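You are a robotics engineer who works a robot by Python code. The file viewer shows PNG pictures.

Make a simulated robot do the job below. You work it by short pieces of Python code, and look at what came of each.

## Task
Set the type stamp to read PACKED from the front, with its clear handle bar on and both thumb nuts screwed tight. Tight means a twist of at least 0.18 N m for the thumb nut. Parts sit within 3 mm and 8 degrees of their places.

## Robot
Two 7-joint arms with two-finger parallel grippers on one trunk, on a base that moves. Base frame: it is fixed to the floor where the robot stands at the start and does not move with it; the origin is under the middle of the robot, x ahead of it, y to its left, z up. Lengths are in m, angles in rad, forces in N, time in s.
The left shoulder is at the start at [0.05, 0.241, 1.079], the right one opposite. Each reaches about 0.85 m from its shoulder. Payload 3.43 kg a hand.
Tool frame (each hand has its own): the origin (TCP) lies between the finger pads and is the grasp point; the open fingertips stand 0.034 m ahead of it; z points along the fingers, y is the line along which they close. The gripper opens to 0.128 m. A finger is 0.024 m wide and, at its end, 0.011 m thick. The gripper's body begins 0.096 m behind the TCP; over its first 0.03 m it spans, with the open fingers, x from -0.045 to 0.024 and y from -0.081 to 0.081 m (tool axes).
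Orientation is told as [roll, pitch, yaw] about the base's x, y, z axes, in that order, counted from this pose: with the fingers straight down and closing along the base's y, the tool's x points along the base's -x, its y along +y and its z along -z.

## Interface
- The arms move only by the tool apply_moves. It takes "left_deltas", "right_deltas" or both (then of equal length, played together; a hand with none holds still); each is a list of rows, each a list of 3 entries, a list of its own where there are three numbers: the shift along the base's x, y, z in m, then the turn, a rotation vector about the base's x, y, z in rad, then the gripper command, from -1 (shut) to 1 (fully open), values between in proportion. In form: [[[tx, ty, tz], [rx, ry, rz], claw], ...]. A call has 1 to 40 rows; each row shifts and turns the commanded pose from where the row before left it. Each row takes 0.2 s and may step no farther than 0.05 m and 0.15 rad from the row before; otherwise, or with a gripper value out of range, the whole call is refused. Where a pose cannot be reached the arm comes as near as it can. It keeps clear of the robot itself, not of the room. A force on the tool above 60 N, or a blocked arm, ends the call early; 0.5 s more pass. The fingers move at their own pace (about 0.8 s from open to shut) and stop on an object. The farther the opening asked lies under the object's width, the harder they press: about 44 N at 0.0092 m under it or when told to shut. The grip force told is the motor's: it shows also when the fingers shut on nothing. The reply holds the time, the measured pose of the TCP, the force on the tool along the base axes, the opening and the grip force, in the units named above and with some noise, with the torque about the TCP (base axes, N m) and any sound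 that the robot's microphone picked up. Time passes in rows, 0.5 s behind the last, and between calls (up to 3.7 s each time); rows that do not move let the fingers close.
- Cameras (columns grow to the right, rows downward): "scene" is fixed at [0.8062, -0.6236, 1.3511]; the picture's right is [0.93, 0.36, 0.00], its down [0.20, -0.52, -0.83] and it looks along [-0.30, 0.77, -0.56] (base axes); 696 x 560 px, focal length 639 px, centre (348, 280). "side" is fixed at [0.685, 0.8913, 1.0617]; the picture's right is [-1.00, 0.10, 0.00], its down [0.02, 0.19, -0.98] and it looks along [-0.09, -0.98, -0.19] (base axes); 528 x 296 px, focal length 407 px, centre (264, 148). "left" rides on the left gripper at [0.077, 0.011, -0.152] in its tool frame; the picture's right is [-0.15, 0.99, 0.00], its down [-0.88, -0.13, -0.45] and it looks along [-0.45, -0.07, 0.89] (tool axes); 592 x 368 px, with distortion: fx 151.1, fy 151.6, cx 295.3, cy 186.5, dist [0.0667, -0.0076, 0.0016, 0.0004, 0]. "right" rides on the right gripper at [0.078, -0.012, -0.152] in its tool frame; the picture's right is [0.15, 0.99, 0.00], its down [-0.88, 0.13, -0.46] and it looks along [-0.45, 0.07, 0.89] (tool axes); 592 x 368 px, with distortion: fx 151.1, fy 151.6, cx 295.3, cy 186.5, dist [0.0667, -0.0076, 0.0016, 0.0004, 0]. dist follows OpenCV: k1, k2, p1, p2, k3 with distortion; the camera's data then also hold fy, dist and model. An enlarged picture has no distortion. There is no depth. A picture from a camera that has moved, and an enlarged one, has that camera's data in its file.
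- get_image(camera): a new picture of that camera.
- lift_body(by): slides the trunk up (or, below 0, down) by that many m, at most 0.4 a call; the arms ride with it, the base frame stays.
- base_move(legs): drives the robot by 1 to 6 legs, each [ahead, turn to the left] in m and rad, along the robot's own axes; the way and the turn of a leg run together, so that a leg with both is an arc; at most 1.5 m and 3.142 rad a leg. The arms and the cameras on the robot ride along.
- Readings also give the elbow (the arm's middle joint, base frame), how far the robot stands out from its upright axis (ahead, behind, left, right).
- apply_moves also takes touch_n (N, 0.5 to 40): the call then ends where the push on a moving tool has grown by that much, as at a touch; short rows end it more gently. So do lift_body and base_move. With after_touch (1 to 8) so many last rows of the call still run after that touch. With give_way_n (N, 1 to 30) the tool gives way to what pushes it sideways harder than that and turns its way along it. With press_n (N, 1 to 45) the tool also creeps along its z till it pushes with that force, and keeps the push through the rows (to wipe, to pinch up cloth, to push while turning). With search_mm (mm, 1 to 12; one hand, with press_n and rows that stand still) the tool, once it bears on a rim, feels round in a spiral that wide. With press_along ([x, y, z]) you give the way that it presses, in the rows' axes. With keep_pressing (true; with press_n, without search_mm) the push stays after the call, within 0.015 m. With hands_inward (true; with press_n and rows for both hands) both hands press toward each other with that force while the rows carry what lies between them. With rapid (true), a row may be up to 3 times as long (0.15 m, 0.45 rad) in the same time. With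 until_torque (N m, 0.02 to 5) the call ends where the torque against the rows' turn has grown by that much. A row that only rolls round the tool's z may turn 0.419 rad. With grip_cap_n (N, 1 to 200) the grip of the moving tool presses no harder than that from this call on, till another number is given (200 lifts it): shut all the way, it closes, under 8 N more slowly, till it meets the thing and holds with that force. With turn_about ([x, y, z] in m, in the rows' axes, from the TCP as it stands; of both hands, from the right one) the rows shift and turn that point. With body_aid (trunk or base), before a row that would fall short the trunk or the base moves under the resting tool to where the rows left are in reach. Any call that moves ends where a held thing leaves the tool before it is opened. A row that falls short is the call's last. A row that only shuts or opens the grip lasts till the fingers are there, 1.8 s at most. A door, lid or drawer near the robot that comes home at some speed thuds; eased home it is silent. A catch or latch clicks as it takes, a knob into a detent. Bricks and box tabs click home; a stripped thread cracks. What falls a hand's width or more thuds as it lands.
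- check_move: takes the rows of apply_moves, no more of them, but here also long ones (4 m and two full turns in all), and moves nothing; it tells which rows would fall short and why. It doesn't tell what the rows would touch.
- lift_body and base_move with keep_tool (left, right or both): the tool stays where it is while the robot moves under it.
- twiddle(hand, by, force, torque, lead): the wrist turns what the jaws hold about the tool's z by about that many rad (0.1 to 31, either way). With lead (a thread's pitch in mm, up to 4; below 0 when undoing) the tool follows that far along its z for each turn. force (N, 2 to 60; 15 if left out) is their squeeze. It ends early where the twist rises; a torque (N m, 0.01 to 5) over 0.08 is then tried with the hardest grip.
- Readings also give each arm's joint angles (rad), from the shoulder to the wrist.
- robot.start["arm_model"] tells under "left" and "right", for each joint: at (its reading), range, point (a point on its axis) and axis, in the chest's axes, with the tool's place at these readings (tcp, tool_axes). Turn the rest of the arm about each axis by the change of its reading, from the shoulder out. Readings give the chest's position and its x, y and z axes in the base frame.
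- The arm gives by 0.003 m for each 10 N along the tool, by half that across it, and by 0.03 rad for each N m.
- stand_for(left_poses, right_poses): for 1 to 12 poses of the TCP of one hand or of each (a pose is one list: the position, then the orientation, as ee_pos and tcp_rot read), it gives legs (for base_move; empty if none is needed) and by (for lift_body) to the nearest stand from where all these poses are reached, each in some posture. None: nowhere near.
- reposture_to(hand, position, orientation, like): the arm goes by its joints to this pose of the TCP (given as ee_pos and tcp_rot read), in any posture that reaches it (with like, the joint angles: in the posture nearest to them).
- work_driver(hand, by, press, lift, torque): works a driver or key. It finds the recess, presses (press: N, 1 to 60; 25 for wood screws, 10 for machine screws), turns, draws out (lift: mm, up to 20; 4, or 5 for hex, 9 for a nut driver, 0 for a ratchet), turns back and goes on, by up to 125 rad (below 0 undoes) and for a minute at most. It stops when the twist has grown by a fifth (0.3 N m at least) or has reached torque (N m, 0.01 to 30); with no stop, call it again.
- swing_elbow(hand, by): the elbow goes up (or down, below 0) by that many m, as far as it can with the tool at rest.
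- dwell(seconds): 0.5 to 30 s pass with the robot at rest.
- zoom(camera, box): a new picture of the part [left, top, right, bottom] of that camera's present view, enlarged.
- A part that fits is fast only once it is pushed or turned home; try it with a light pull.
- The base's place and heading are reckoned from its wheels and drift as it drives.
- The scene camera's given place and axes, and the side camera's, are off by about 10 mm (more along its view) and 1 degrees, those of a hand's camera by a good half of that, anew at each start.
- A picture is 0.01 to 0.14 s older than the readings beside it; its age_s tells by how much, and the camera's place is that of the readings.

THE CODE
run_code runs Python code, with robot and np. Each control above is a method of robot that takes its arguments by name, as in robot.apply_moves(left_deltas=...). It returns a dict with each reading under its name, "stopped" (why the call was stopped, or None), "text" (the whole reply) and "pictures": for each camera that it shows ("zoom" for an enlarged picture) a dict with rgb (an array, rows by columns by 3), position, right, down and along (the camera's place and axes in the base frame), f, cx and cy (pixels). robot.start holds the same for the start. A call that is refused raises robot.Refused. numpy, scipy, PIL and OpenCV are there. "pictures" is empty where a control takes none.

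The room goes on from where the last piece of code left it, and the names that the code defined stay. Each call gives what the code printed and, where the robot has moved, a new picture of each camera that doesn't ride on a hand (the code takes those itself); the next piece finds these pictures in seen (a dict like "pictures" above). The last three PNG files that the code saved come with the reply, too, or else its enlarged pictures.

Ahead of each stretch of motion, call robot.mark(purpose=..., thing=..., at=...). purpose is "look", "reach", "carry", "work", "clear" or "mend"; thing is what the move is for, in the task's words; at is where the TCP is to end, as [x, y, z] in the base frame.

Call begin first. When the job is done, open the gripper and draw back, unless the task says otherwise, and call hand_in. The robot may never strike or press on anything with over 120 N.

Request:
begin()

```text
The code runs in /workdir/runs/start0.
time: 0.0
left_ee_pos: [0.4023, 0.1787, 1.0077]
left_tcp_rot: [-0.002, -0.001, 0.002]
left_wrist_force: [0.7, -0.2, -0.2]
left_ft_torque: [-0.01, -0.02, -0.03]
left_width: 0.1279
left_gripper_force: 0.0
left_joint angles: [1.674, 0.703, -1.145, 1.871, 1.81, -2.011, 1.241]
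left_elbow: [0.2958, 0.426, 1.1148]
right_ee_pos: [0.3459, -0.1373, 1.1004]
right_tcp_rot: [0.002, 0.002, 0.0]
right_wrist_force: [-0.3, 0.5, 0.0]
right_ft_torque: [0.0, 0.0, 0.01]
right_width: 0.1283
right_gripper_force: 0.0
right_joint angles: [2.012, 0.593, -1.227, 1.819, -1.019, 2.011, -1.724]
right_elbow: [0.2888, -0.3984, 1.2011]
trunk travel left (down, up): [-0.25, 0.151]
robot x, y, heading: [-0.0007, 0.0034, 0.002]
stands out: [0.447, 0.28, 0.497, 0.465]
chest position: [0.0001, 0.0005, 1.079]
chest axes: [[1.0, 0.0, 0.0], [0.0, 1.0, 0.0], [0.0, 0.0, 1.0]]
at 0 s; pictures: scene, side
```

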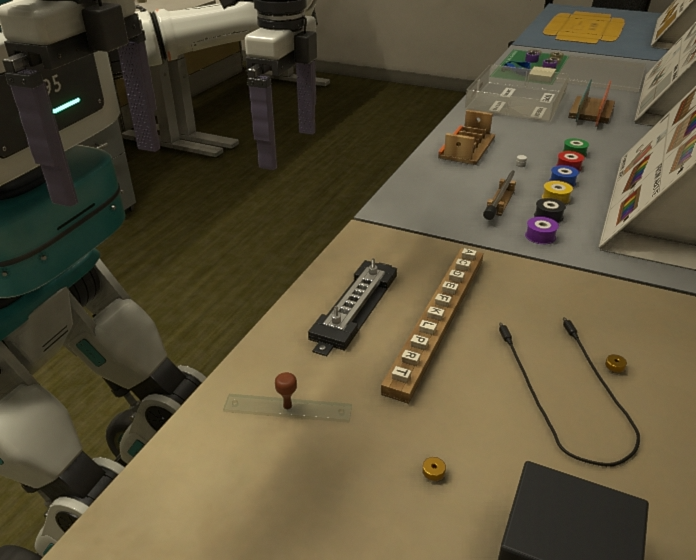

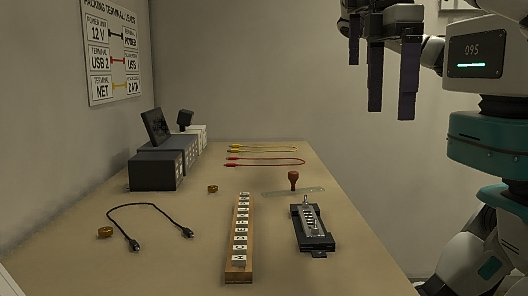

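```python
from PIL import Image
import os
print(os.getcwd())
print(robot.start.keys())
for k,v in robot.start['pictures'].items():
    print(k,{a:b for a,b in v.items() if a!='rgb'})
def save(p,name):
    Image.fromarray(np.asarray(p['rgb']).astype(np.uint8)).save(name)
Z={}
def zoom(cam,box,name):
    r=robot.zoom(camera=cam,box=box)
    p=r['pictures']['zoom']; Z[name]=p; save(p,name+'.png'); print(name,p['rgb'].shape,{a:b for a,b in p.items() if a!='rgb'}); return p
zoom('scene',[295,245,415,365],'s_hold')
zoom('scene',[370,235,500,415],'s_rack')
zoom('side',[200,160,360,296],'d_all')
```

```text
/workdir/runs/start0
dict_keys(['stopped', 'text', 'time', 'left_ee_pos', 'left_tcp_rot', 'left_wrist_force', 'left_ft_torque', 'left_width', 'left_gripper_force', 'left_joint angles', 'left_elbow', 'right_ee_pos', 'right_tcp_rot', 'right_wrist_force', 'right_ft_torque', 'right_width', 'right_gripper_force', 'right_joint angles', 'right_elbow', 'trunk travel left (down, up)', 'robot x, y, heading', 'stands out', 'chest position', 'chest axes', 'pictures', 'arm_model'])
scene {'position': array([ 0.8062, -0.6236,  1.3511]), 'right': array([0.9318, 0.3629, 0.    ]), 'down': array([ 0.204 , -0.5238, -0.827 ]), 'along': array([-0.3002,  0.7706, -0.5622]), 'f': 638.7, 'cx': 348.0, 'cy': 280.0, 'age_s': 0.09}
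right {'position': array([ 0.2688, -0.1488,  1.2533]), 'right': array([-0.1481,  0.989 ,  0.0034]), 'down': array([0.8796, 0.1301, 0.4574]), 'along': array([ 0.452 ,  0.0708, -0.8893]), 'f': 151.1, 'cx': 295.3, 'cy': 186.5, 'fy': 151.6, 'dist': array([ 0.0667, -0.0076,  0.0016,  0.0004,  0.    ]), 'model': 'radial', 'age_s': 0.027}
left {'position': array([0.325 , 0.1899, 1.1601]), 'right': array([ 0.1445,  0.9895, -0.0012]), 'down': array([ 0.8811, -0.1281,  0.4552]), 'along': array([ 0.4503, -0.0668, -0.8904]), 'f': 151.1, 'cx': 295.3, 'cy': 186.5, 'fy': 151.6, 'dist': array([ 0.0667, -0.0076,  0.0016,  0.0004,  0.    ]), 'model': 'radial', 'age_s': 0.035}
side {'position': array([0.685 , 0.8913, 1.0617]), 'right': array([-0.9953,  0.0964,  0.    ]), 'down': array([ 0.0186,  0.1918, -0.9813]), 'along': array([-0.0946, -0.9767, -0.1927]), 'f': 406.6, 'cx': 264.0, 'cy': 148.0, 'age_s': 0.075}
s_hold (560, 696, 3) {'position': array([ 0.8062, -0.6236,  1.3511]), 'right': array([0.9318, 0.3629, 0.    ]), 'down': array([ 0.204 , -0.5238, -0.827 ]), 'along': array([-0.3002,  0.7706, -0.5622]), 'f': 2980.8, 'cx': 315.3, 'cy': 163.3, 'age_s': 0.09}
s_rack (560, 696, 3) {'position': array([ 0.8062, -0.6236,  1.3511]), 'right': array([0.9318, 0.3629, 0.    ]), 'down': array([ 0.204 , -0.5238, -0.827 ]), 'along': array([-0.3002,  0.7706, -0.5622]), 'f': 1987.2, 'cx': 77.3, 'cy': 140.0, 'age_s': 0.09}
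d_all (296, 528, 3) {'position': array([0.685 , 0.8913, 1.0617]), 'right': array([-0.9953,  0.0964,  0.    ]), 'down': array([ 0.0186,  0.1918, -0.9813]), 'along': array([-0.0946, -0.9767, -0.1927]), 'f': 885.0, 'cx': 229.2, 'cy': -26.1, 'age_s': 0.075}
at 0 s; pictures: s_hold.png, s_rack.png, d_all.png
```

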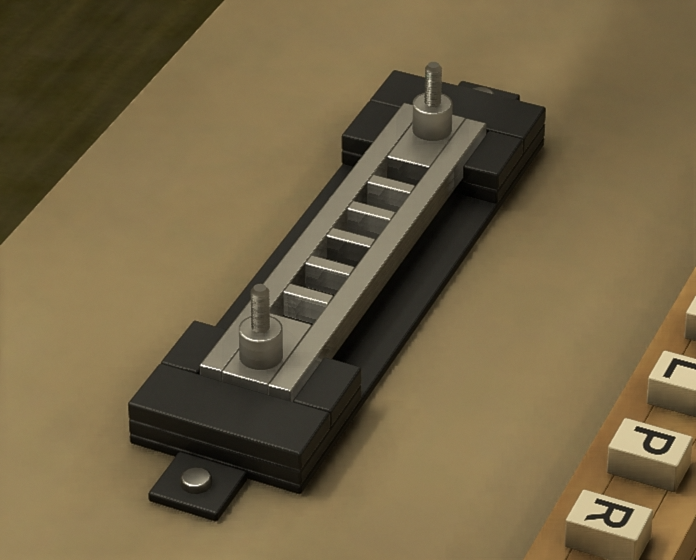

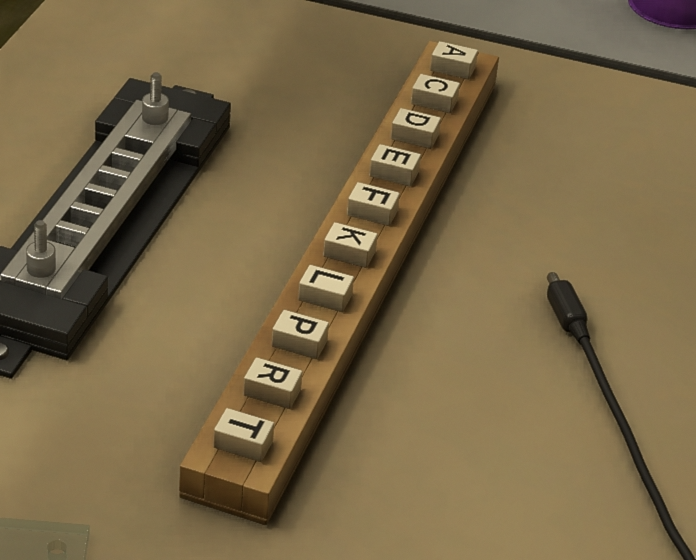

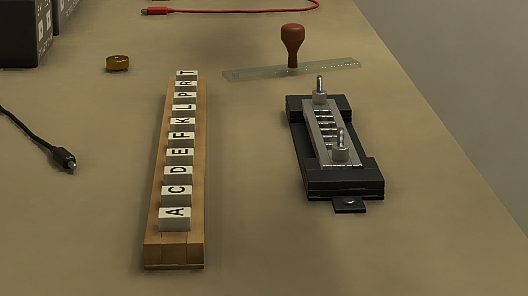

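```python
zoom('scene',[215,355,365,445],'s_bar')
zoom('scene',[400,440,470,496],'s_nut1')
zoom('scene',[580,335,650,391],'s_nut2')
```

```text
s_bar (560, 696, 3) {'position': array([ 0.8062, -0.6236,  1.3511]), 'right': array([0.9318, 0.3629, 0.    ]), 'down': array([ 0.204 , -0.5238, -0.827 ]), 'along': array([-0.3002,  0.7706, -0.5622]), 'f': 2963.8, 'cx': 617.1, 'cy': -276.8, 'age_s': 0.09}
s_nut1 (560, 696, 3) {'position': array([ 0.8062, -0.6236,  1.3511]), 'right': array([0.9318, 0.3629, 0.    ]), 'down': array([ 0.204 , -0.5238, -0.827 ]), 'along': array([-0.3002,  0.7706, -0.5622]), 'f': 6351.0, 'cx': -517.0, 'cy': -1589.3, 'age_s': 0.09}
s_nut2 (560, 696, 3) {'position': array([ 0.8062, -0.6236,  1.3511]), 'right': array([0.9318, 0.3629, 0.    ]), 'down': array([ 0.204 , -0.5238, -0.827 ]), 'along': array([-0.3002,  0.7706, -0.5622]), 'f': 6351.0, 'cx': -2306.7, 'cy': -545.3, 'age_s': 0.09}
at 0 s; pictures: s_bar.png, s_nut1.png, s_nut2.png
```

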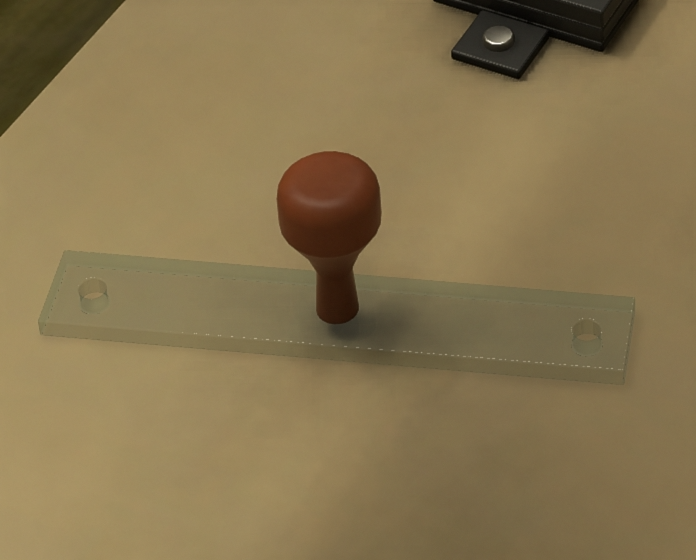

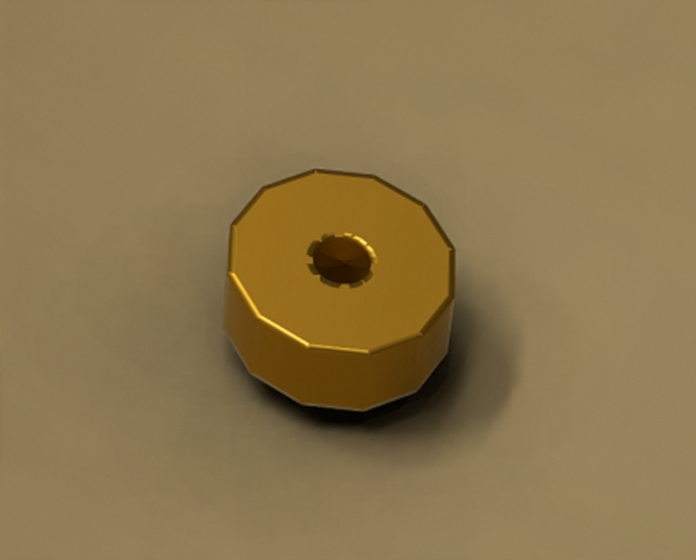

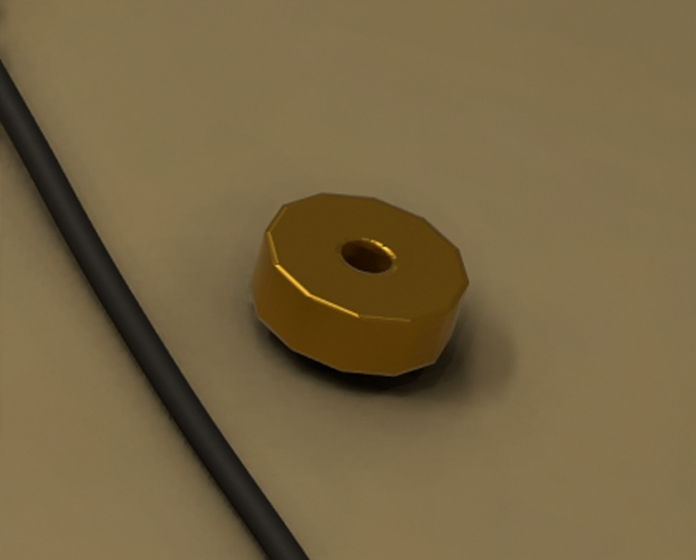

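```python
def img(cam,name):
    r=robot.get_image(camera=cam); p=r['pictures'][cam]; Z[name]=p; save(p,name+'.png'); print(name,{a:b for a,b in p.items() if a!='rgb'}); return p
img('left','l0'); img('right','r0')
print(robot.start['arm_model'])
```

```text
l0 {'position': array([0.325 , 0.1899, 1.1601]), 'right': array([ 0.1445,  0.9895, -0.0012]), 'down': array([ 0.8811, -0.1281,  0.4552]), 'along': array([ 0.4503, -0.0668, -0.8904]), 'f': 151.1, 'cx': 295.3, 'cy': 186.5, 'fy': 151.6, 'dist': array([ 0.0667, -0.0076,  0.0016,  0.0004,  0.    ]), 'model': 'radial', 'age_s': 0.035}
r0 {'position': array([ 0.2688, -0.1488,  1.2533]), 'right': array([-0.1481,  0.989 ,  0.0034]), 'down': array([0.8796, 0.1301, 0.4574]), 'along': array([ 0.452 ,  0.0708, -0.8893]), 'f': 151.1, 'cx': 295.3, 'cy': 186.5, 'fy': 151.6, 'dist': array([ 0.0667, -0.0076,  0.0016,  0.0004,  0.    ]), 'model': 'radial', 'age_s': 0.027}
{'left': {'at': [1.67325, 0.70302, -1.14581, 1.87099, 1.8106, -2.0101, 1.24058], 'range': [[-1.15192, 2.96706], [-0.40143, 2.56563], [-2.56563, 2.56563], [0.03491, 2.51327], [-2.86234, 2.86234], [-2.00713, 2.00713], [-3.00197, 3.00197]], 'point': [[0.05, 0.1767, 0.0], [0.05, 0.2411, 0.0], [0.1206, 0.3013, 0.0073], [0.2961, 0.4277, 0.0336], [0.3422, 0.3538, 0.0788], [0.4024, 0.1794, 0.1658], [0.4023, 0.1793, 0.1108]], 'axis': [[0.0, -1.0, 0.0], [-0.1023, 0.0, 0.9948], [-0.7589, -0.6465, -0.078], [0.3584, -0.3146, -0.879], [-0.2951, 0.8551, -0.4263], [-0.9455, -0.3256, 0.0012], [0.0008, 0.0015, 1.0]], 'slides': [False, False, False, False, False, False, False], 'tcp': [0.4022, 0.179, -0.0702], 'tool_axes': [[-1.0, -0.0014, 0.0008], [-0.0014, 1.0, -0.0015], [-0.0008, -0.0015, -1.0]]}, 'right': {'at': [2.01254, 0.59289, -1.22697, 1.81828, -1.01997, 2.00992, -1.72386], 'range':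 [[-1.15192, 2.96706], [-0.40143, 2.56563], [-2.56563, 2.56563], [0.03491, 2.51327], [-2.86234, 2.86234], [-2.00713, 2.00713], [-3.00197, 3.00197]], 'point': [[0.05, -0.1768, 0.0], [0.05, -0.2412, 0.0], [0.1197, -0.2931, 0.033], [0.289, -0.3987, 0.1205], [0.3184, -0.3199, 0.1709], [0.3465, -0.1376, 0.258], [0.3465, -0.1375, 0.203]], 'axis': [[0.0, -1.0, 0.0], [0.4275, 0.0, -0.904], [0.7497, -0.5588, 0.3545], [-0.5728, -0.2796, 0.7706], [0.1377, 0.8938, 0.4267], [-0.9883, 0.1523, -0.0001], [0.0003, 0.0016, -1.0]], 'slides': [False, False, False, False, False, False, False], 'tcp': [0.3466, -0.1372, 0.022], 'tool_axes': [[-1.0, -0.0002, -0.0003], [-0.0002, 1.0, 0.0016], [0.0003, 0.0016, -1.0]]}}
at 0 s; pictures: l0.png, r0.png
```

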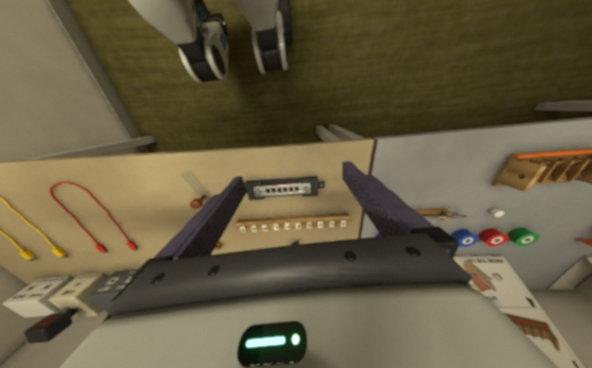

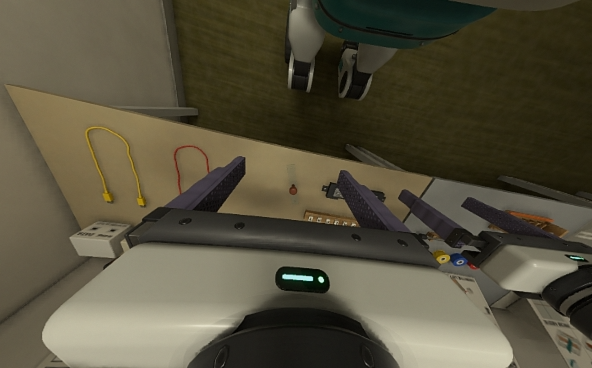

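```python
zoom('left',[238,160,338,222],'l_hold')
zoom('left',[228,190,360,262],'l_rack')
zoom('right',[270,150,400,235],'r_all')
```

```text
l_hold (373, 592, 3) {'position': array([0.325 , 0.1899, 1.1601]), 'right': array([ 0.1445,  0.9895, -0.0012]), 'down': array([ 0.8811, -0.1281,  0.4552]), 'along': array([ 0.4503, -0.0668, -0.8904]), 'f': 901.4, 'cx': 338.7, 'cy': 160.0, 'age_s': 0.035}
l_rack (373, 592, 3) {'position': array([0.325 , 0.1899, 1.1601]), 'right': array([ 0.1445,  0.9895, -0.0012]), 'down': array([ 0.8811, -0.1281,  0.4552]), 'along': array([ 0.4503, -0.0668, -0.8904]), 'f': 685.9, 'cx': 301.7, 'cy': 11.1, 'age_s': 0.035}
r_all (373, 592, 3) {'position': array([ 0.2688, -0.1488,  1.2533]), 'right': array([-0.1481,  0.989 ,  0.0034]), 'down': array([0.8796, 0.1301, 0.4574]), 'along': array([ 0.452 ,  0.0708, -0.8893]), 'f': 670.8, 'cx': 126.3, 'cy': 160.7, 'age_s': 0.027}
at 0 s; pictures: l_hold.png, l_rack.png, r_all.png
```

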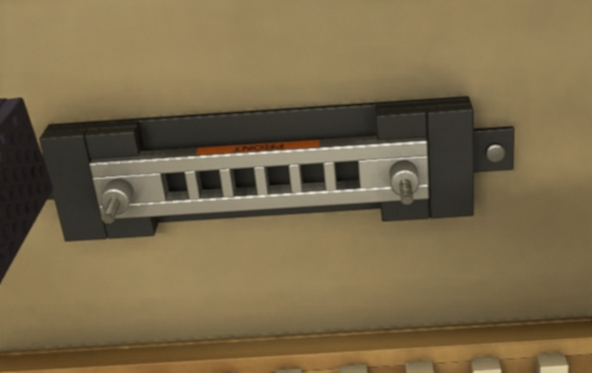

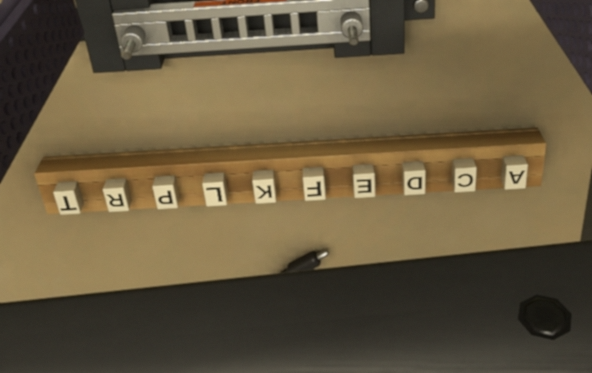

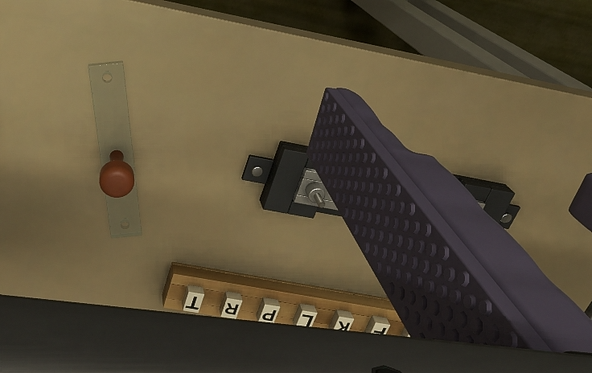

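```python
def ray(p,u,v):
    d=np.array(p['along'])+np.array(p['right'])*(u-p['cx'])/p['f']+np.array(p['down'])*(v-p['cy'])/p.get('fy',p['f'])
    return np.array(p['position'],float),d/np.linalg.norm(d)
def proj(p,X):
    d=np.array(X)-p['position']; z=d@p['along']
    return np.array([p['cx']+p['f']*(d@p['right'])/z,p['cy']+p.get('fy',p['f'])*(d@p['down'])/z])
def tri(obs):
    A=np.zeros((3,3));b=np.zeros(3);R=[]
    for n,u,v in obs:
        o,d=ray(Z[n],u,v);M=np.eye(3)-np.outer(d,d);A+=M;b+=M@o;R.append((o,M))
    X=np.linalg.solve(A,b);return X,[round(float(np.linalg.norm(M@(X-o)))*1000,1) for o,M in R]
def onz(n,u,v,z):
    o,d=ray(Z[n] if isinstance(n,str) else n,u,v);return o+d*(z-o[2])/d[2]
np.set_printoptions(precision=4,suppress=True,linewidth=160)
print('studL',tri([('s_hold',433,66),('d_all',341,130),('l_hold',407,197)]))
print('studR',tri([('s_hold',260,288),('d_all',319,77),('l_hold',107,217),('r_all',322,200)]))
print('A',tri([('s_rack',455,53),('d_all',175,212),('l_rack',516,178)]))
print('T',tri([('s_rack',244,427),('d_all',187,73),('l_rack',68,202),('r_all',193,303)]))
print('knob',tri([('s_bar',330,178),('d_all',293,26),('r_all',117,182)]))
print('nut1',tri([('s_nut1',342,260),('d_all',117,58)]))
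print('nut2',tri([('s_nut2',368,256),]+[('side0',105,229)]) if Z.setdefault('side0',robot.start['pictures']['side']) else 0)
print('rivetL',tri([('d_all',349,201),('l_hold',496,153),('r_all',506,217)]))
print('rivetR',tri([('s_hold',196,478),('r_all',257,171)]))
zoom('side',[280,185,368,265],'d_hold')
zoom('side',[200,215,288,292],'d_rack')
zoom('side',[70,200,158,250],'d_nut2')
```

```text
studL (array([0.528 , 0.1976, 0.7966]), [5.4, 8.1, 7.5])
studR (array([0.5183, 0.054 , 0.7952]), [9.0, 6.9, 5.3, 7.7])
A (array([0.6671, 0.2994, 0.78  ]), [7.5, 7.8, 7.5])
T (array([ 0.6443, -0.0257,  0.7791]), [7.6, 6.6, 3.6, 5.2])
knob (array([ 0.5172, -0.1104,  0.8027]), [7.7, 5.4, 6.9])
nut1 (array([ 0.7209, -0.1325,  0.76  ]), [0.8, 0.8])
nut2 (array([0.9131, 0.1369, 0.761 ]), [2.5, 2.5])
rivetL (array([0.5327, 0.2383, 0.7472]), [8.1, 7.7, 3.8])
rivetR (array([0.5174, 0.0047, 0.7616]), [6.5, 6.5])
d_hold (296, 528, 3) {'position': array([0.685 , 0.8913, 1.0617]), 'right': array([-0.9953,  0.0964,  0.    ]), 'down': array([ 0.0186,  0.1918, -0.9813]), 'along': array([-0.0946, -0.9767, -0.1927]), 'f': 1504.5, 'cx': 42.0, 'cy': -136.9, 'age_s': 0.075}
d_rack (296, 528, 3) {'position': array([0.685 , 0.8913, 1.0617]), 'right': array([-0.9953,  0.0964,  0.    ]), 'down': array([ 0.0186,  0.1918, -0.9813]), 'along': array([-0.0946, -0.9767, -0.1927]), 'f': 1563.1, 'cx': 340.9, 'cy': -257.6, 'age_s': 0.075}
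d_nut2 (296, 528, 3) {'position': array([0.685 , 0.8913, 1.0617]), 'right': array([-0.9953,  0.0964,  0.    ]), 'down': array([ 0.0186,  0.1918, -0.9813]), 'along': array([-0.0946, -0.9767, -0.1927]), 'f': 2407.2, 'cx': 1152.0, 'cy': -307.8, 'age_s': 0.075}
at 0 s; pictures: d_hold.png, d_rack.png, d_nut2.png
```

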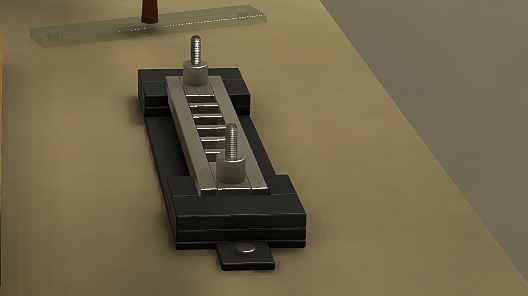

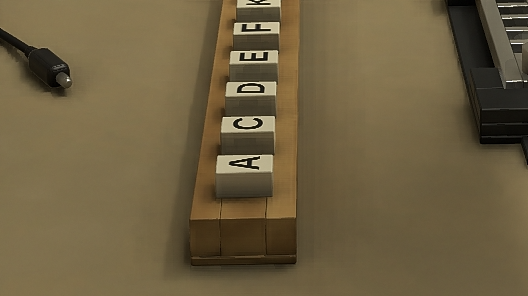

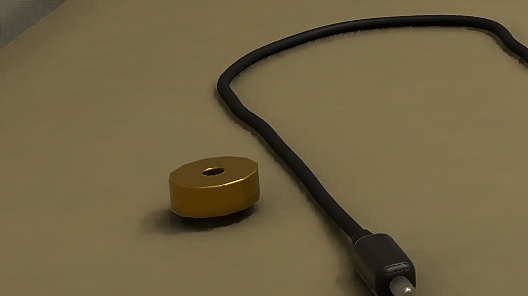

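```python
zoom('scene',[225,70,345,175],'s_lf')
zoom('scene',[20,100,180,220],'s_rf')
zoom('side',[330,40,450,130],'d_f')
```

```text
s_lf (560, 696, 3) {'position': array([ 0.8062, -0.6236,  1.3511]), 'right': array([0.9318, 0.3629, 0.    ]), 'down': array([ 0.204 , -0.5238, -0.827 ]), 'along': array([-0.3002,  0.7706, -0.5622]), 'f': 3406.6, 'cx': 684.0, 'cy': 1120.0, 'age_s': 0.09}
s_rf (560, 696, 3) {'position': array([ 0.8062, -0.6236,  1.3511]), 'right': array([0.9318, 0.3629, 0.    ]), 'down': array([ 0.204 , -0.5238, -0.827 ]), 'along': array([-0.3002,  0.7706, -0.5622]), 'f': 2778.5, 'cx': 1426.8, 'cy': 802.0, 'age_s': 0.09}
d_f (296, 528, 3) {'position': array([0.685 , 0.8913, 1.0617]), 'right': array([-0.9953,  0.0964,  0.    ]), 'down': array([ 0.0186,  0.1918, -0.9813]), 'along': array([-0.0946, -0.9767, -0.1927]), 'f': 1337.3, 'cx': -150.4, 'cy': 355.2, 'age_s': 0.075}
at 0 s; pictures: s_lf.png, s_rf.png, d_f.png
```

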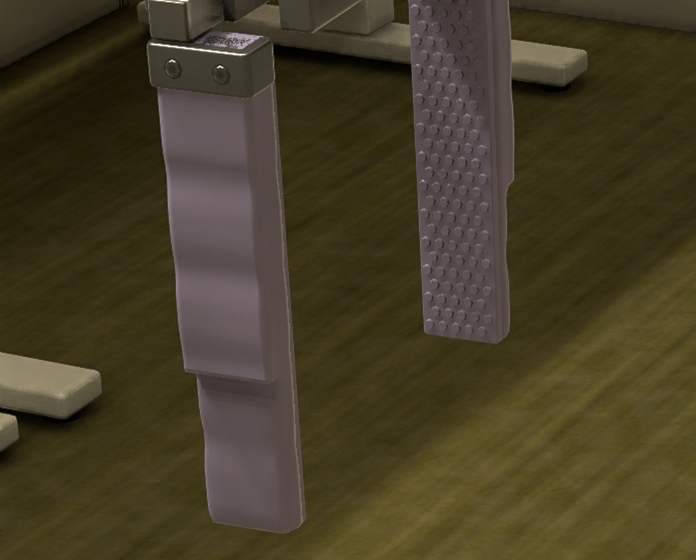

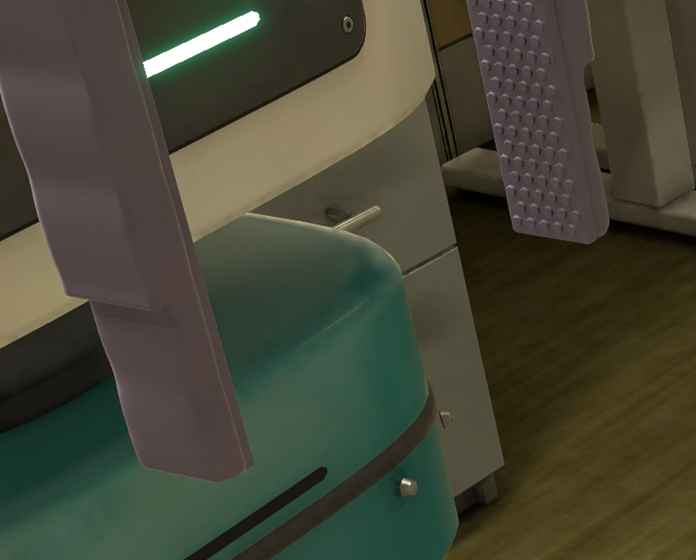

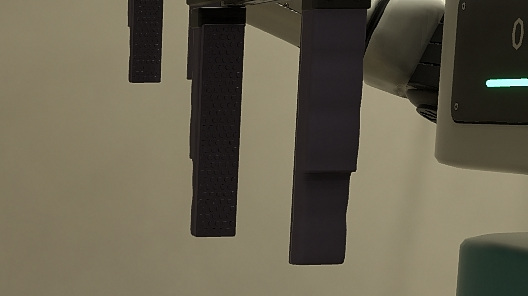

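```python
zoom('left',[190,140,400,270],'l_f')
zoom('right',[190,130,400,260],'r_f')
```

```text
l_f (373, 592, 3) {'position': array([0.325 , 0.1899, 1.1601]), 'right': array([ 0.1445,  0.9895, -0.0012]), 'down': array([ 0.8811, -0.1281,  0.4552]), 'along': array([ 0.4503, -0.0668, -0.8904]), 'f': 438.9, 'cx': 296.9, 'cy': 135.2, 'age_s': 0.035}
r_f (373, 592, 3) {'position': array([ 0.2688, -0.1488,  1.2533]), 'right': array([-0.1481,  0.989 ,  0.0034]), 'down': array([0.8796, 0.1301, 0.4574]), 'along': array([ 0.452 ,  0.0708, -0.8893]), 'f': 438.5, 'cx': 297.0, 'cy': 163.1, 'age_s': 0.027}
at 0 s; pictures: l_f.png, r_f.png
```

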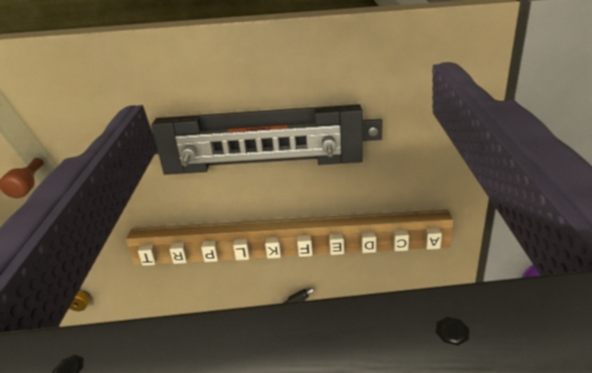

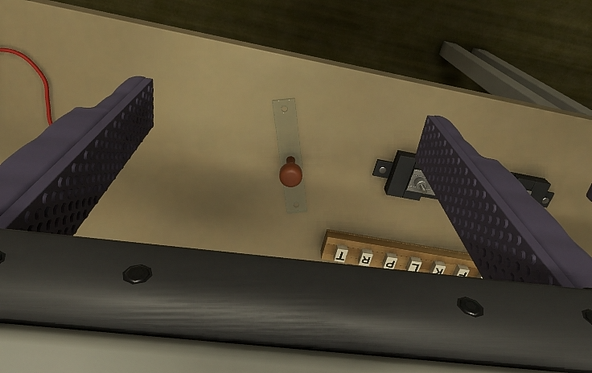

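```python
from scipy.spatial.transform import Rotation as Rot
from scipy.optimize import least_squares
R0=np.diag([-1.,1,-1])
def Rtool(rpy): return Rot.from_euler('xyz',rpy).as_matrix()@R0
st=robot.start
POSE={}  # picture name -> (cam, tcp, R)
for n in Z:
    cam={'s':'scene','d':'side','l':'left','r':'right'}[n[0]] if n!='side0' else 'side'
    POSE[n]=(cam,)+((np.array(st[cam+'_ee_pos']),Rtool(st[cam+'_tcp_rot'])) if cam in('left','right') else (None,None))
CAMS=['scene','side','left','right']
def corr(n,C):
    p=dict(Z[n]);cam,t,R=POSE[n];c=C[cam]
    M=np.array([p['right'],p['down'],p['along']]).T
    u,_,vt=np.linalg.svd(M);M=u@vt
    p['position']=np.array(p['position'])+M@c[:3]
    M2=M@Rot.from_rotvec(c[3:]).as_matrix()
    p['right'],p['down'],p['along']=M2.T
    return p
def tip(hand,bx,by,w=0.128): # base-like signs at zero orientation
    return np.array(st[hand+'_ee_pos'])+Rtool(st[hand+'_tcp_rot'])@np.array([-bx*0.0115,by*w/2,0.034])
KN=[('s_lf',424,334,tip('left',-1,1)),('s_lf',497,342,tip('left',1,1)),('s_lf',305,520,tip('left',1,-1)),
('s_rf',514,232,tip('right',-1,1)),('s_rf',589,243,tip('right',1,1)),('s_rf',254,464,tip('right',1,-1)),
('d_f',196,236,tip('left',1,-1)),('d_f',235,236,tip('left',-1,-1)),('d_f',289,262,tip('left',1,1)),('d_f',133,82,tip('right',1,-1)),('d_f',160,82,tip('right',-1,-1)),
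('l_f',142,106,tip('left',-1,-1)),('l_f',157,150,tip('left',1,-1)),('l_f',433,67,tip('left',-1,1)),('l_f',433,112,tip('left',1,1)),
('r_f',152,79,tip('right',-1,-1)),('r_f',153,125,tip('right',1,-1)),('r_f',428,116,tip('right',-1,1)),('r_f',417,162,tip('right',1,1))]
for n,u,v,X in KN: print(n,(u,v),proj(Z[n],X).round(0))
OBS={
'studL':[('s_hold',433,65),('d_hold',232,125),('l_hold',407,197)],
'studR':[('s_hold',260,287),('d_hold',195,38),('l_hold',107,217),('r_all',322,200)],
'st--':[('s_hold',201,365),('d_hold',221,76),('l_hold',91,163)],
'st+-':[('s_hold',294,391),('d_hold',167,77),('l_hold',102,221),('r_all',294,202)],
'st++':[('s_hold',486,123),('d_hold',202,190),('l_hold',429,199)],
'st-+':[('s_hold',404,104),('d_hold',268,188),('l_hold',427,141)],
'cr--':[('s_hold',129,404),('d_hold',239,68),('l_hold',41,138)],
'cr+-':[('s_hold',301,451),('d_hold',138,70),('l_hold',65,240),('r_all',262,208)],
'cr++':[('s_hold',545,105),('d_hold',176,217),('l_hold',473,215)],
'cr-+':[('s_hold',393,71),('d_hold',306,213),('l_hold',471,109)],
'rivL':[('d_hold',246,246),('l_hold',496,153),('r_all',506,217)],
'rivR':[('s_hold',196,477),('r_all',257,171)],
'hole1':[('s_bar',93,289),('r_all',107,77),('d_hold',242,13)],
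'hole2':[('s_bar',587,329),('r_all',125,226),('d_hold',54,35)],
'knob':[('s_bar',330,178),('d_all',293,26),('r_all',117,182)],
'nut1':[('s_nut1',342,260),('d_all',117,58)],
'nut2':[('s_nut2',368,256),('d_nut2',213,171)]}
sr=dict(A=(454,53),C=(436,86),D=(416,122),E=(395,158),F=(373,197),K=(350,237),L=(326,280),P=(300,325),R=(273,373),T=(244,426))
lr=dict(A=(516,178),C=(465,180),D=(414,183),E=(364,186),F=(315,188),K=(264,191),L=(215,194),P=(165,197),R=(116,199),T=(67,202))
dr=dict(A=(244,163),C=(248,123),D=(251,89),E=(253,57),F=(256,28))
rr=dict(T=(193,303),R=(231,309),P=(268,315),L=(306,321))
for k in sr:
    OBS[k]=[('s_rack',)+sr[k],('l_rack',)+lr[k]]+([('d_rack',)+dr[k]] if k in dr else [])+([('r_all',)+rr[k]] if k in rr else [])
def BA(verbose=True,sig=1.5,ksig=3.):
    names=list(OBS);X0=np.array([tri(OBS[k])[0] for k in names])
    def un(x): return {c:x[6*i:6*i+6] for i,c in enumerate(CAMS)},dict(zip(names,x[24:].reshape(-1,3)))
    used=set(o[0] for k in OBS for o in OBS[k])|set(o[0] for o in KN)
    def f(x):
        C,P=un(x);pc={n:corr(n,C) for n in used};r=[]
        for k in names:
            for n,u,v in OBS[k]: r+=list((proj(pc[n],P[k])-(u,v))/sig)
        for n,u,v,X in KN: r+=list((proj(pc[n],X)-(u,v))/ksig)
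        for c in CAMS:
            s=1 if c in('scene','side') else .55
            r+=list(C[c][:3]/(np.array([.007,.007,.012])*s))+list(C[c][3:]/(0.012*s))
        return np.array(r)
    s=least_squares(f,np.r_[np.zeros(24),X0.ravel()],loss='soft_l1',x_scale=0.01)
    C,P=un(s.x);cov=np.linalg.inv(s.jac.T@s.jac);sd=np.sqrt(np.diag(cov))[24:].reshape(-1,3)
    if verbose:
        for c in C: print(c,C[c])
        for k,d in zip(names,sd): print(k,P[k],(d*1000).round(1),[tuple((proj(corr(n,C),P[k])-(u,v)).round(0).astype(int).tolist()) for n,u,v in OBS[k]])
        print([(n,tuple((proj(corr(n,C),X)-(u,v)).round(0).astype(int).tolist())) for n,u,v,X in KN])
    return C,P
C,P=BA()
```

```text
s_lf (424, 334) [437. 353.]
s_lf (497, 342) [509. 363.]
s_lf (305, 520) [314. 534.]
s_rf (514, 232) [508. 231.]
s_rf (589, 243) [582. 244.]
s_rf (254, 464) [240. 456.]
d_f (196, 236) [175. 242.]
d_f (235, 236) [212. 242.]
d_f (289, 262) [260. 270.]
d_f (133, 82) [119.  87.]
d_f (160, 82) [146.  87.]
l_f (142, 106) [155.  98.]
l_f (157, 150) [169. 142.]
l_f (433, 67) [438.  58.]
l_f (433, 112) [438. 106.]
r_f (152, 79) [155.  84.]
r_f (153, 125) [155. 132.]
r_f (428, 116) [437. 124.]
r_f (417, 162) [423. 168.]
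scene [-0.0035 -0.0051 -0.0112 -0.0133  0.0044  0.0139]
side [-0.0015  0.0066  0.0282  0.0082 -0.0052  0.0039]
left [ 0.0039 -0.0048  0.0036 -0.0064  0.001  -0.0008]
right [ 0.0002  0.0037 -0.0042  0.0017  0.0097  0.0109]
studL [0.5323 0.1956 0.7947] [1.2 1.2 1.3] [(-1, 0), (0, 0), (0, 2)]
studR [0.5225 0.0563 0.7947] [1.3 1.1 1.3] [(-1, 1), (1, 0), (1, 1), (0, 5)]
st-- [0.5062 0.0457 0.7675] [1.4 1.1 1.4] [(0, 0), (-1, 1), (0, 0)]
st+- [0.5385 0.0432 0.7677] [1.4 1.2 1.5] [(-1, 0), (-3, 0), (1, -1), (0, 1)]
st++ [0.5492 0.2063 0.7675] [1.3 1.4 1.5] [(0, 0), (-1, 0), (0, -1)]
st-+ [0.5177 0.2082 0.7674] [1.2 1.3 1.4] [(0, -1), (0, 0), (0, 0)]
cr-- [0.4908 0.0239 0.7642] [1.4 1.2 1.4] [(0, -1), (-1, 1), (-1, -1)]
cr+- [0.5497 0.0199 0.7646] [1.5 1.2 1.6] [(-1, 1), (1, 0), (1, 1), (1, 1)]
cr++ [0.5645 0.2279 0.7644] [1.3 1.5 1.6] [(0, 1), (1, -1), (1, 0)]
cr-+ [0.5055 0.2309 0.7646] [1.2 1.3 1.4] [(0, 0), (0, 0), (0, 0)]
rivL [0.5356 0.2419 0.7548] [1.4 1.5 1.6] [(0, 0), (-1, 0), (1, 1)]
rivR [0.5193 0.009  0.7544] [1.5 1.7 1.9] [(0, 0), (0, 0)]
hole1 [ 0.4529 -0.1293  0.7531] [1.6 1.3 1.6] [(1, 0), (-1, -1), (1, 0)]
hole2 [ 0.5888 -0.0948  0.7523] [1.8 1.3 1.9] [(0, 0), (0, -2), (0, 0)]
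knob [ 0.5213 -0.1113  0.8022] [1.5 1.3 1.7] [(0, 0), (0, 1), (0, 2)]
nut1 [ 0.724  -0.1466  0.7614] [2.2 1.9 2.8] [(0, 0), (0, 0)]
nut2 [0.916  0.1164 0.7604] [2.3 2.3 2.9] [(0, 0), (0, 0)]
A [0.6705 0.297  0.7773] [1.5 1.9 1.8] [(1, 0), (0, 0), (0, 0)]
C [0.6678 0.2611 0.7774] [1.5 1.8 1.8] [(0, 0), (0, 1), (0, 0)]
D [0.6653 0.2251 0.7769] [1.5 1.7 1.8] [(0, 0), (0, 0), (0, 0)]
E [0.6629 0.1894 0.7772] [1.5 1.7 1.8] [(1, 0), (0, 0), (1, 0)]
F [0.6601 0.1538 0.7771] [1.5 1.7 1.9] [(0, -1), (-1, 0), (1, 1)]
K [0.6573 0.1181 0.7771] [1.6 1.6 2. ] [(0, 0), (0, 0)]
L [0.6549 0.0827 0.7772] [1.6 1.5 2. ] [(0, 0), (0, 0), (-1, -1)]
P [0.6523 0.0465 0.7777] [1.7 1.5 1.9] [(0, 0), (0, 0), (0, 0)]
R [0.6497 0.0111 0.7776] [1.7 1.5 2. ] [(0, 0), (0, 1), (0, -1)]
T [ 0.6474 -0.025   0.7773] [1.8 1.5 2. ] [(0, 0), (0, 0), (0, -1)]
[('s_lf', (1, 0)), ('s_lf', (0, 2)), ('s_lf', (3, -2)), ('s_rf', (-2, 0)), ('s_rf', (-3, 1)), ('s_rf', (2, -1)), ('d_f', (0, 0)), ('d_f', (0, 0)), ('d_f', (-1, 0)), ('d_f', (0, 0)), ('d_f', (1, -1)), ('l_f', (1, -1)), ('l_f', (1, -1)), ('l_f', (-1, -2)), ('l_f', (-1, 1)), ('r_f', (0, 0)), ('r_f', (-1, 2)), ('r_f', (1, 0)), ('r_f', (-1, -2))]
at 0 s; pictures: none, as the robot has not moved
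```

```python
def zoom(cam,box,name,quiet=True):
    r=robot.zoom(camera=cam,box=box)
    p=r['pictures']['zoom']; Z[name]=p; save(p,name+'.png')
    POSE[name]=(cam,)+((np.array(last[cam+'_ee_pos']),Rtool(last[cam+'_tcp_rot'])) if cam in('left','right') else (None,None))
    return p
last=st
zoom('scene',[322,282,382,330],'s_p1')
zoom('scene',[340,254,400,302],'s_p2')
zoom('scene',[378,335,448,405],'s_t1')
```

```text
at 0 s; pictures: s_p1.png, s_p2.png, s_t1.png
```

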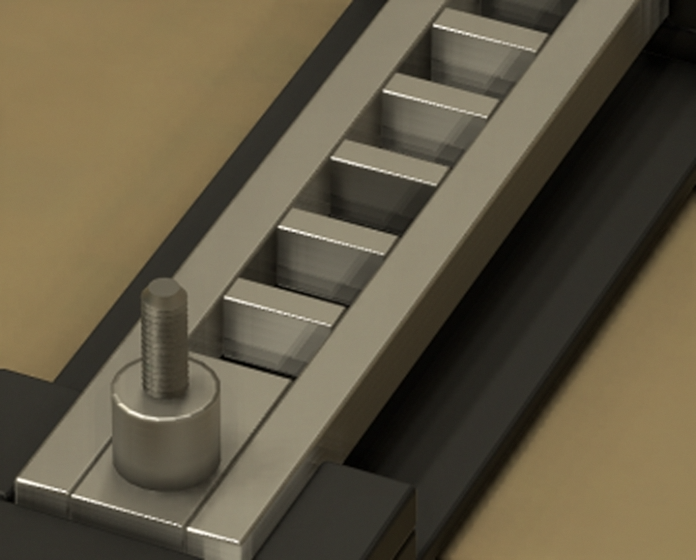

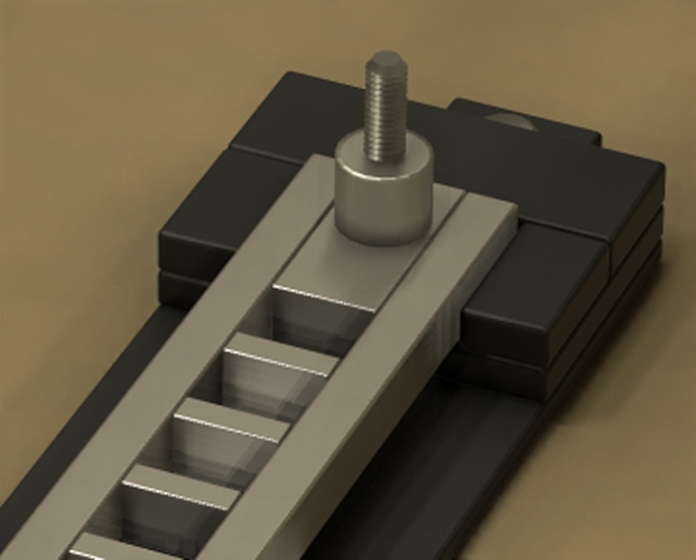

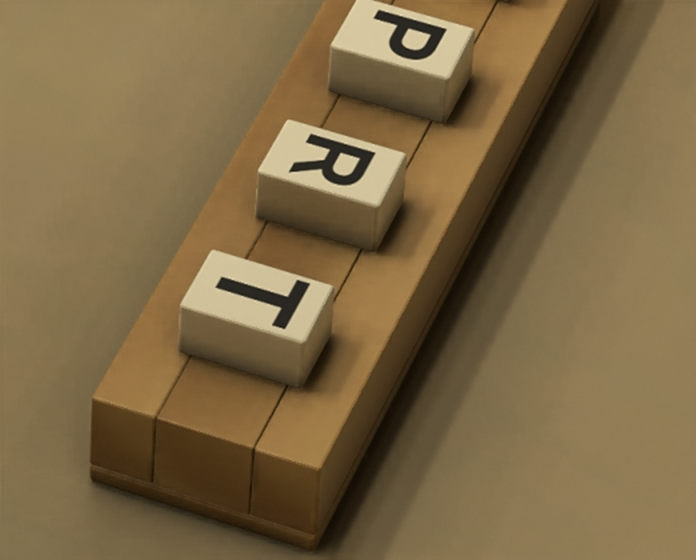

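```python
def oz(n,u,v,z): return onz(corr(n,C),u,v,z)
def height(n,top,uv):
    # z of a point vertically below/above 'top' that shows at uv
    p=corr(n,C);o,d=ray(p,*uv);t=((top-o)[:2]@d[:2])/(d[:2]@d[:2]);return (o+t*d)[2]
zt=0.7773
c=[oz('s_t1',u,v,zt) for u,v in [(179,306),(304,342),(335,286),(213,249)]]
print('T corners',np.array(c),[np.linalg.norm(c[i]-c[i-1]) for i in range(4)],np.mean(c,0))
print('head bottom',height('s_t1',c[1],(302,386)),height('s_t1',c[0],(180,351)))
zr=height('s_t1',c[1],(302,386))
rc=[oz('s_t1',u,v,zr) for u,v in [(92,399),(155,418),(254,448),(320,468)]]
print('rack',np.array(rc),[np.linalg.norm(rc[i]-rc[i-1]) for i in range(1,4)],height('s_t1',rc[3],(318,537)),height('s_t1',rc[3],(317,549)))
zs=0.7675
mid=(P['studL']+P['studR'])/2;ey=P['studL']-P['studR'];ey[2]=0;ey/=np.linalg.norm(ey);ex=np.array([ey[1],-ey[0],0]);print(mid,ex,ey,np.arctan2(ex[1],ex[0]))
def loc(X): d=X-mid;return np.array([d@ex,d@ey,X[2]])*1000
for uv in [(17,480),(71,494),(187,529),(243,544),(293,379),(224,297),(333,327),(346,308),(237,278),(278,227),(385,255),(398,236),(291,208),(331,157),(438,186),(449,168),(343,141),(383,91),(488,118),(499,100),(396,73),(433,25),(537,52),(548,35),(445,9)]:
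    print(uv,loc(oz('s_p1',*uv,zs)).round(1))
for uv in [(273,286),(376,311),(224,348),(327,376),(340,358),(237,332),(313,153),(518,205),(466,192)]:
    print(uv,loc(oz('s_p2',*uv,zs)).round(1))
print('boss top',height('s_p1',P['studR'],(166,389)),'bottom',height('s_p1',P['studR'],(166,456)),'stud top',height('s_p1',P['studR'],(164,289)))
print('boss top',height('s_p2',P['studL'],(385,152)),'bottom',height('s_p2',P['studL'],(383,218)),'stud top',height('s_p2',P['studL'],(386,59)))
p=corr('s_p1',C);dist=(P['studR']-p['position'])@p['along'];print('stud dia',46/p['f']*dist,'boss',109/p['f']*dist)
p=corr('s_nut1',C);dist=(P['nut1']-p['position'])@p['along'];print('nut dia',228/p['f']*dist,'hole',60/p['f']*dist)
e=oz('s_nut1',369,351,P['nut1'][2]);print('nut bottom',height('s_nut1',e,(365,411)))
p=corr('s_bar',C);dist=(P['knob']-p['position'])@p['along'];print('knob dia',104/p['f']*dist,'stem',42/p['f']*dist,'hole',30/p['f']*dist)
bc=[oz('s_bar',u,v,0.7528) for u,v in [(39,320),(624,369),(634,297),(65,251)]];print(np.array(bc),[np.linalg.norm(bc[i]-bc[i-1]) for i in range(4)],height('s_bar',bc[1],(623,384)))
```

```text
T corners [[ 0.6361 -0.0319  0.7773]
 [ 0.6578 -0.033   0.7773]
 [ 0.6589 -0.0185  0.7773]
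 [ 0.6373 -0.0169  0.7773]] [np.float64(0.015131629028938175), np.float64(0.021753388539087388), np.float64(0.014576233504679403), np.float64(0.02166370048520984)] [ 0.6476 -0.0251  0.7773]
head bottom 0.7674120973402959 0.767177350846036
rack [[ 0.6264 -0.0478  0.7674]
 [ 0.6375 -0.0484  0.7674]
 [ 0.6546 -0.0494  0.7674]
 [ 0.666  -0.0501  0.7674]] [np.float64(0.011057063261141172), np.float64(0.017189587189085108), np.float64(0.011327441356923866)] 0.751750312496922 0.7489791244588854
[0.5274 0.126  0.7947] [ 0.9975 -0.0703  0.    ] [0.0703 0.9975 0.    ] -0.07039084308213202
(17, 480) [-15.5 -81.8 767.5]
(71, 494) [ -7.9 -81.5 767.5]
(187, 529) [  8.6 -81.9 767.5]
(243, 544) [ 16.3 -81.7 767.5]
(293, 379) [  8.  -48.5 767.5]
(224, 297) [ -7.7 -36.3 767.5]
(333, 327) [  8.1 -36.4 767.5]
(346, 308) [  8.  -31.9 767.5]
(237, 278) [ -7.8 -31.9 767.5]
(278, 227) [ -7.6 -19.5 767.5]
(385, 255) [  8.  -19.3 767.5]
(398, 236) [  7.9 -14.8 767.5]
(291, 208) [ -7.8 -14.9 767.5]
(331, 157) [ -7.7  -2.3 767.5]
(438, 186) [  8.2  -2.4 767.5]
(449, 168) [  7.9   1.9 767.5]
(343, 141) [ -7.7   1.7 767.5]
(383, 91) [ -7.5  14.5 767.5]
(488, 118) [  8.2  14.6 767.5]
(499, 100) [  7.9  19.  767.5]
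(396, 73) [ -7.6  19.1 767.5]
(433, 25) [ -7.5  31.6 767.5]
(537, 52) [  8.2  31.5 767.5]
(548, 35) [  8.   35.8 767.5]
(445, 9) [ -7.6  35.8 767.5]
(273, 286) [ -7.5  48.5 767.5]
(376, 311) [  8.1  48.7 767.5]
(224, 348) [ -7.7  32.  767.5]
(327, 376) [  8.   31.6 767.5]
(340, 358) [  7.9  36.3 767.5]
(237, 332) [ -7.6  36.2 767.5]
(313, 153) [-15.6  81.6 767.5]
(518, 205) [ 16.3  81.2 767.5]
(466, 192) [  8.3  81.3 767.5]
boss top 0.7785690669508939 bottom 0.7676791458301153 stud top 0.7945671645026637
boss top 0.7791472917367291 bottom 0.7678621557680683 stud top 0.7948108956884873
stud dia 0.00579657459189579 boss 0.013735361532970457
nut dia 0.026507151845484862 hole 0.006975566275127594
nut bottom 0.7507199497360708
knob dia 0.028122528501746107 stem 0.011357174971859004 hole 0.008112267837042147
[[ 0.4442 -0.1448  0.7528]
 [ 0.6038 -0.1056  0.7528]
 [ 0.597  -0.0794  0.7528]
 [ 0.4377 -0.1186  0.7528]] [np.float64(0.026927621603921068), np.float64(0.16433010040881876), np.float64(0.02701431454658795), np.float64(0.16400150038190067)] 0.7468781224379276
at 0 s; pictures: none, as the robot has not moved
```

```python
Z['scene0']=st['pictures']['scene'];POSE['scene0']=('scene',None,None)
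print('edge',oz('scene0',353,219,0.748),oz('scene0',200,386,0.748),oz('scene0',45,556,0.748))
yaw0=-0.072
def pose(p,yaw,pitch=0): return [float(a) for a in p]+[0,pitch,float(yaw)]
for sgn in(1,-1):
    L=[pose([P[k][0],P[k][1],z],yaw0+sgn*np.pi/2) for k in 'PAD' for z in(0.803,0.85)]+[pose([0.53,0.17,0.803],yaw0+sgn*np.pi/2),pose([0.524,0.08,0.85],yaw0+sgn*np.pi/2)]
    print(sgn,robot.stand_for(left_poses=L)['text'])
print('nut2 L',robot.stand_for(left_poses=[pose([0.916,0.116,0.785],0)])['text'])
print('nut2 L tilt',robot.stand_for(left_poses=[pose([0.916,0.116,0.785],0,-0.5)])['text'])
print('nut1 R',robot.stand_for(right_poses=[pose([0.724,-0.147,0.785],0)])['text'])
zoom('side',[380,130,528,296],'d_legs');zoom('left',[160,0,400,170],'l_legs');zoom('scene',[0,150,260,560],'s_legs')
```

```text
edge [0.4274 0.385  0.748 ] [ 0.3904 -0.1153  0.748 ] [ 0.371  -0.3881  0.748 ]
1 legs: [[0.0, -0.464], [0.1677, 0.0], [0.0, 0.464]]
by: 0.0
-1 legs: [[0.0, -0.464], [0.1677, 0.0], [0.0, 0.464]]
by: 0.0
nut2 L legs: [[0.225, 0.0], [0.0, -1.571]]
by: -0.1
nut2 L tilt legs: [[0.225, 0.0], [0.0, -0.262]]
by: 0.0
nut1 R legs: [[0.225, 0.0]]
by: 0.0
at 0 s; pictures: scene, side, d_legs.png, l_legs.png, s_legs.png
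```

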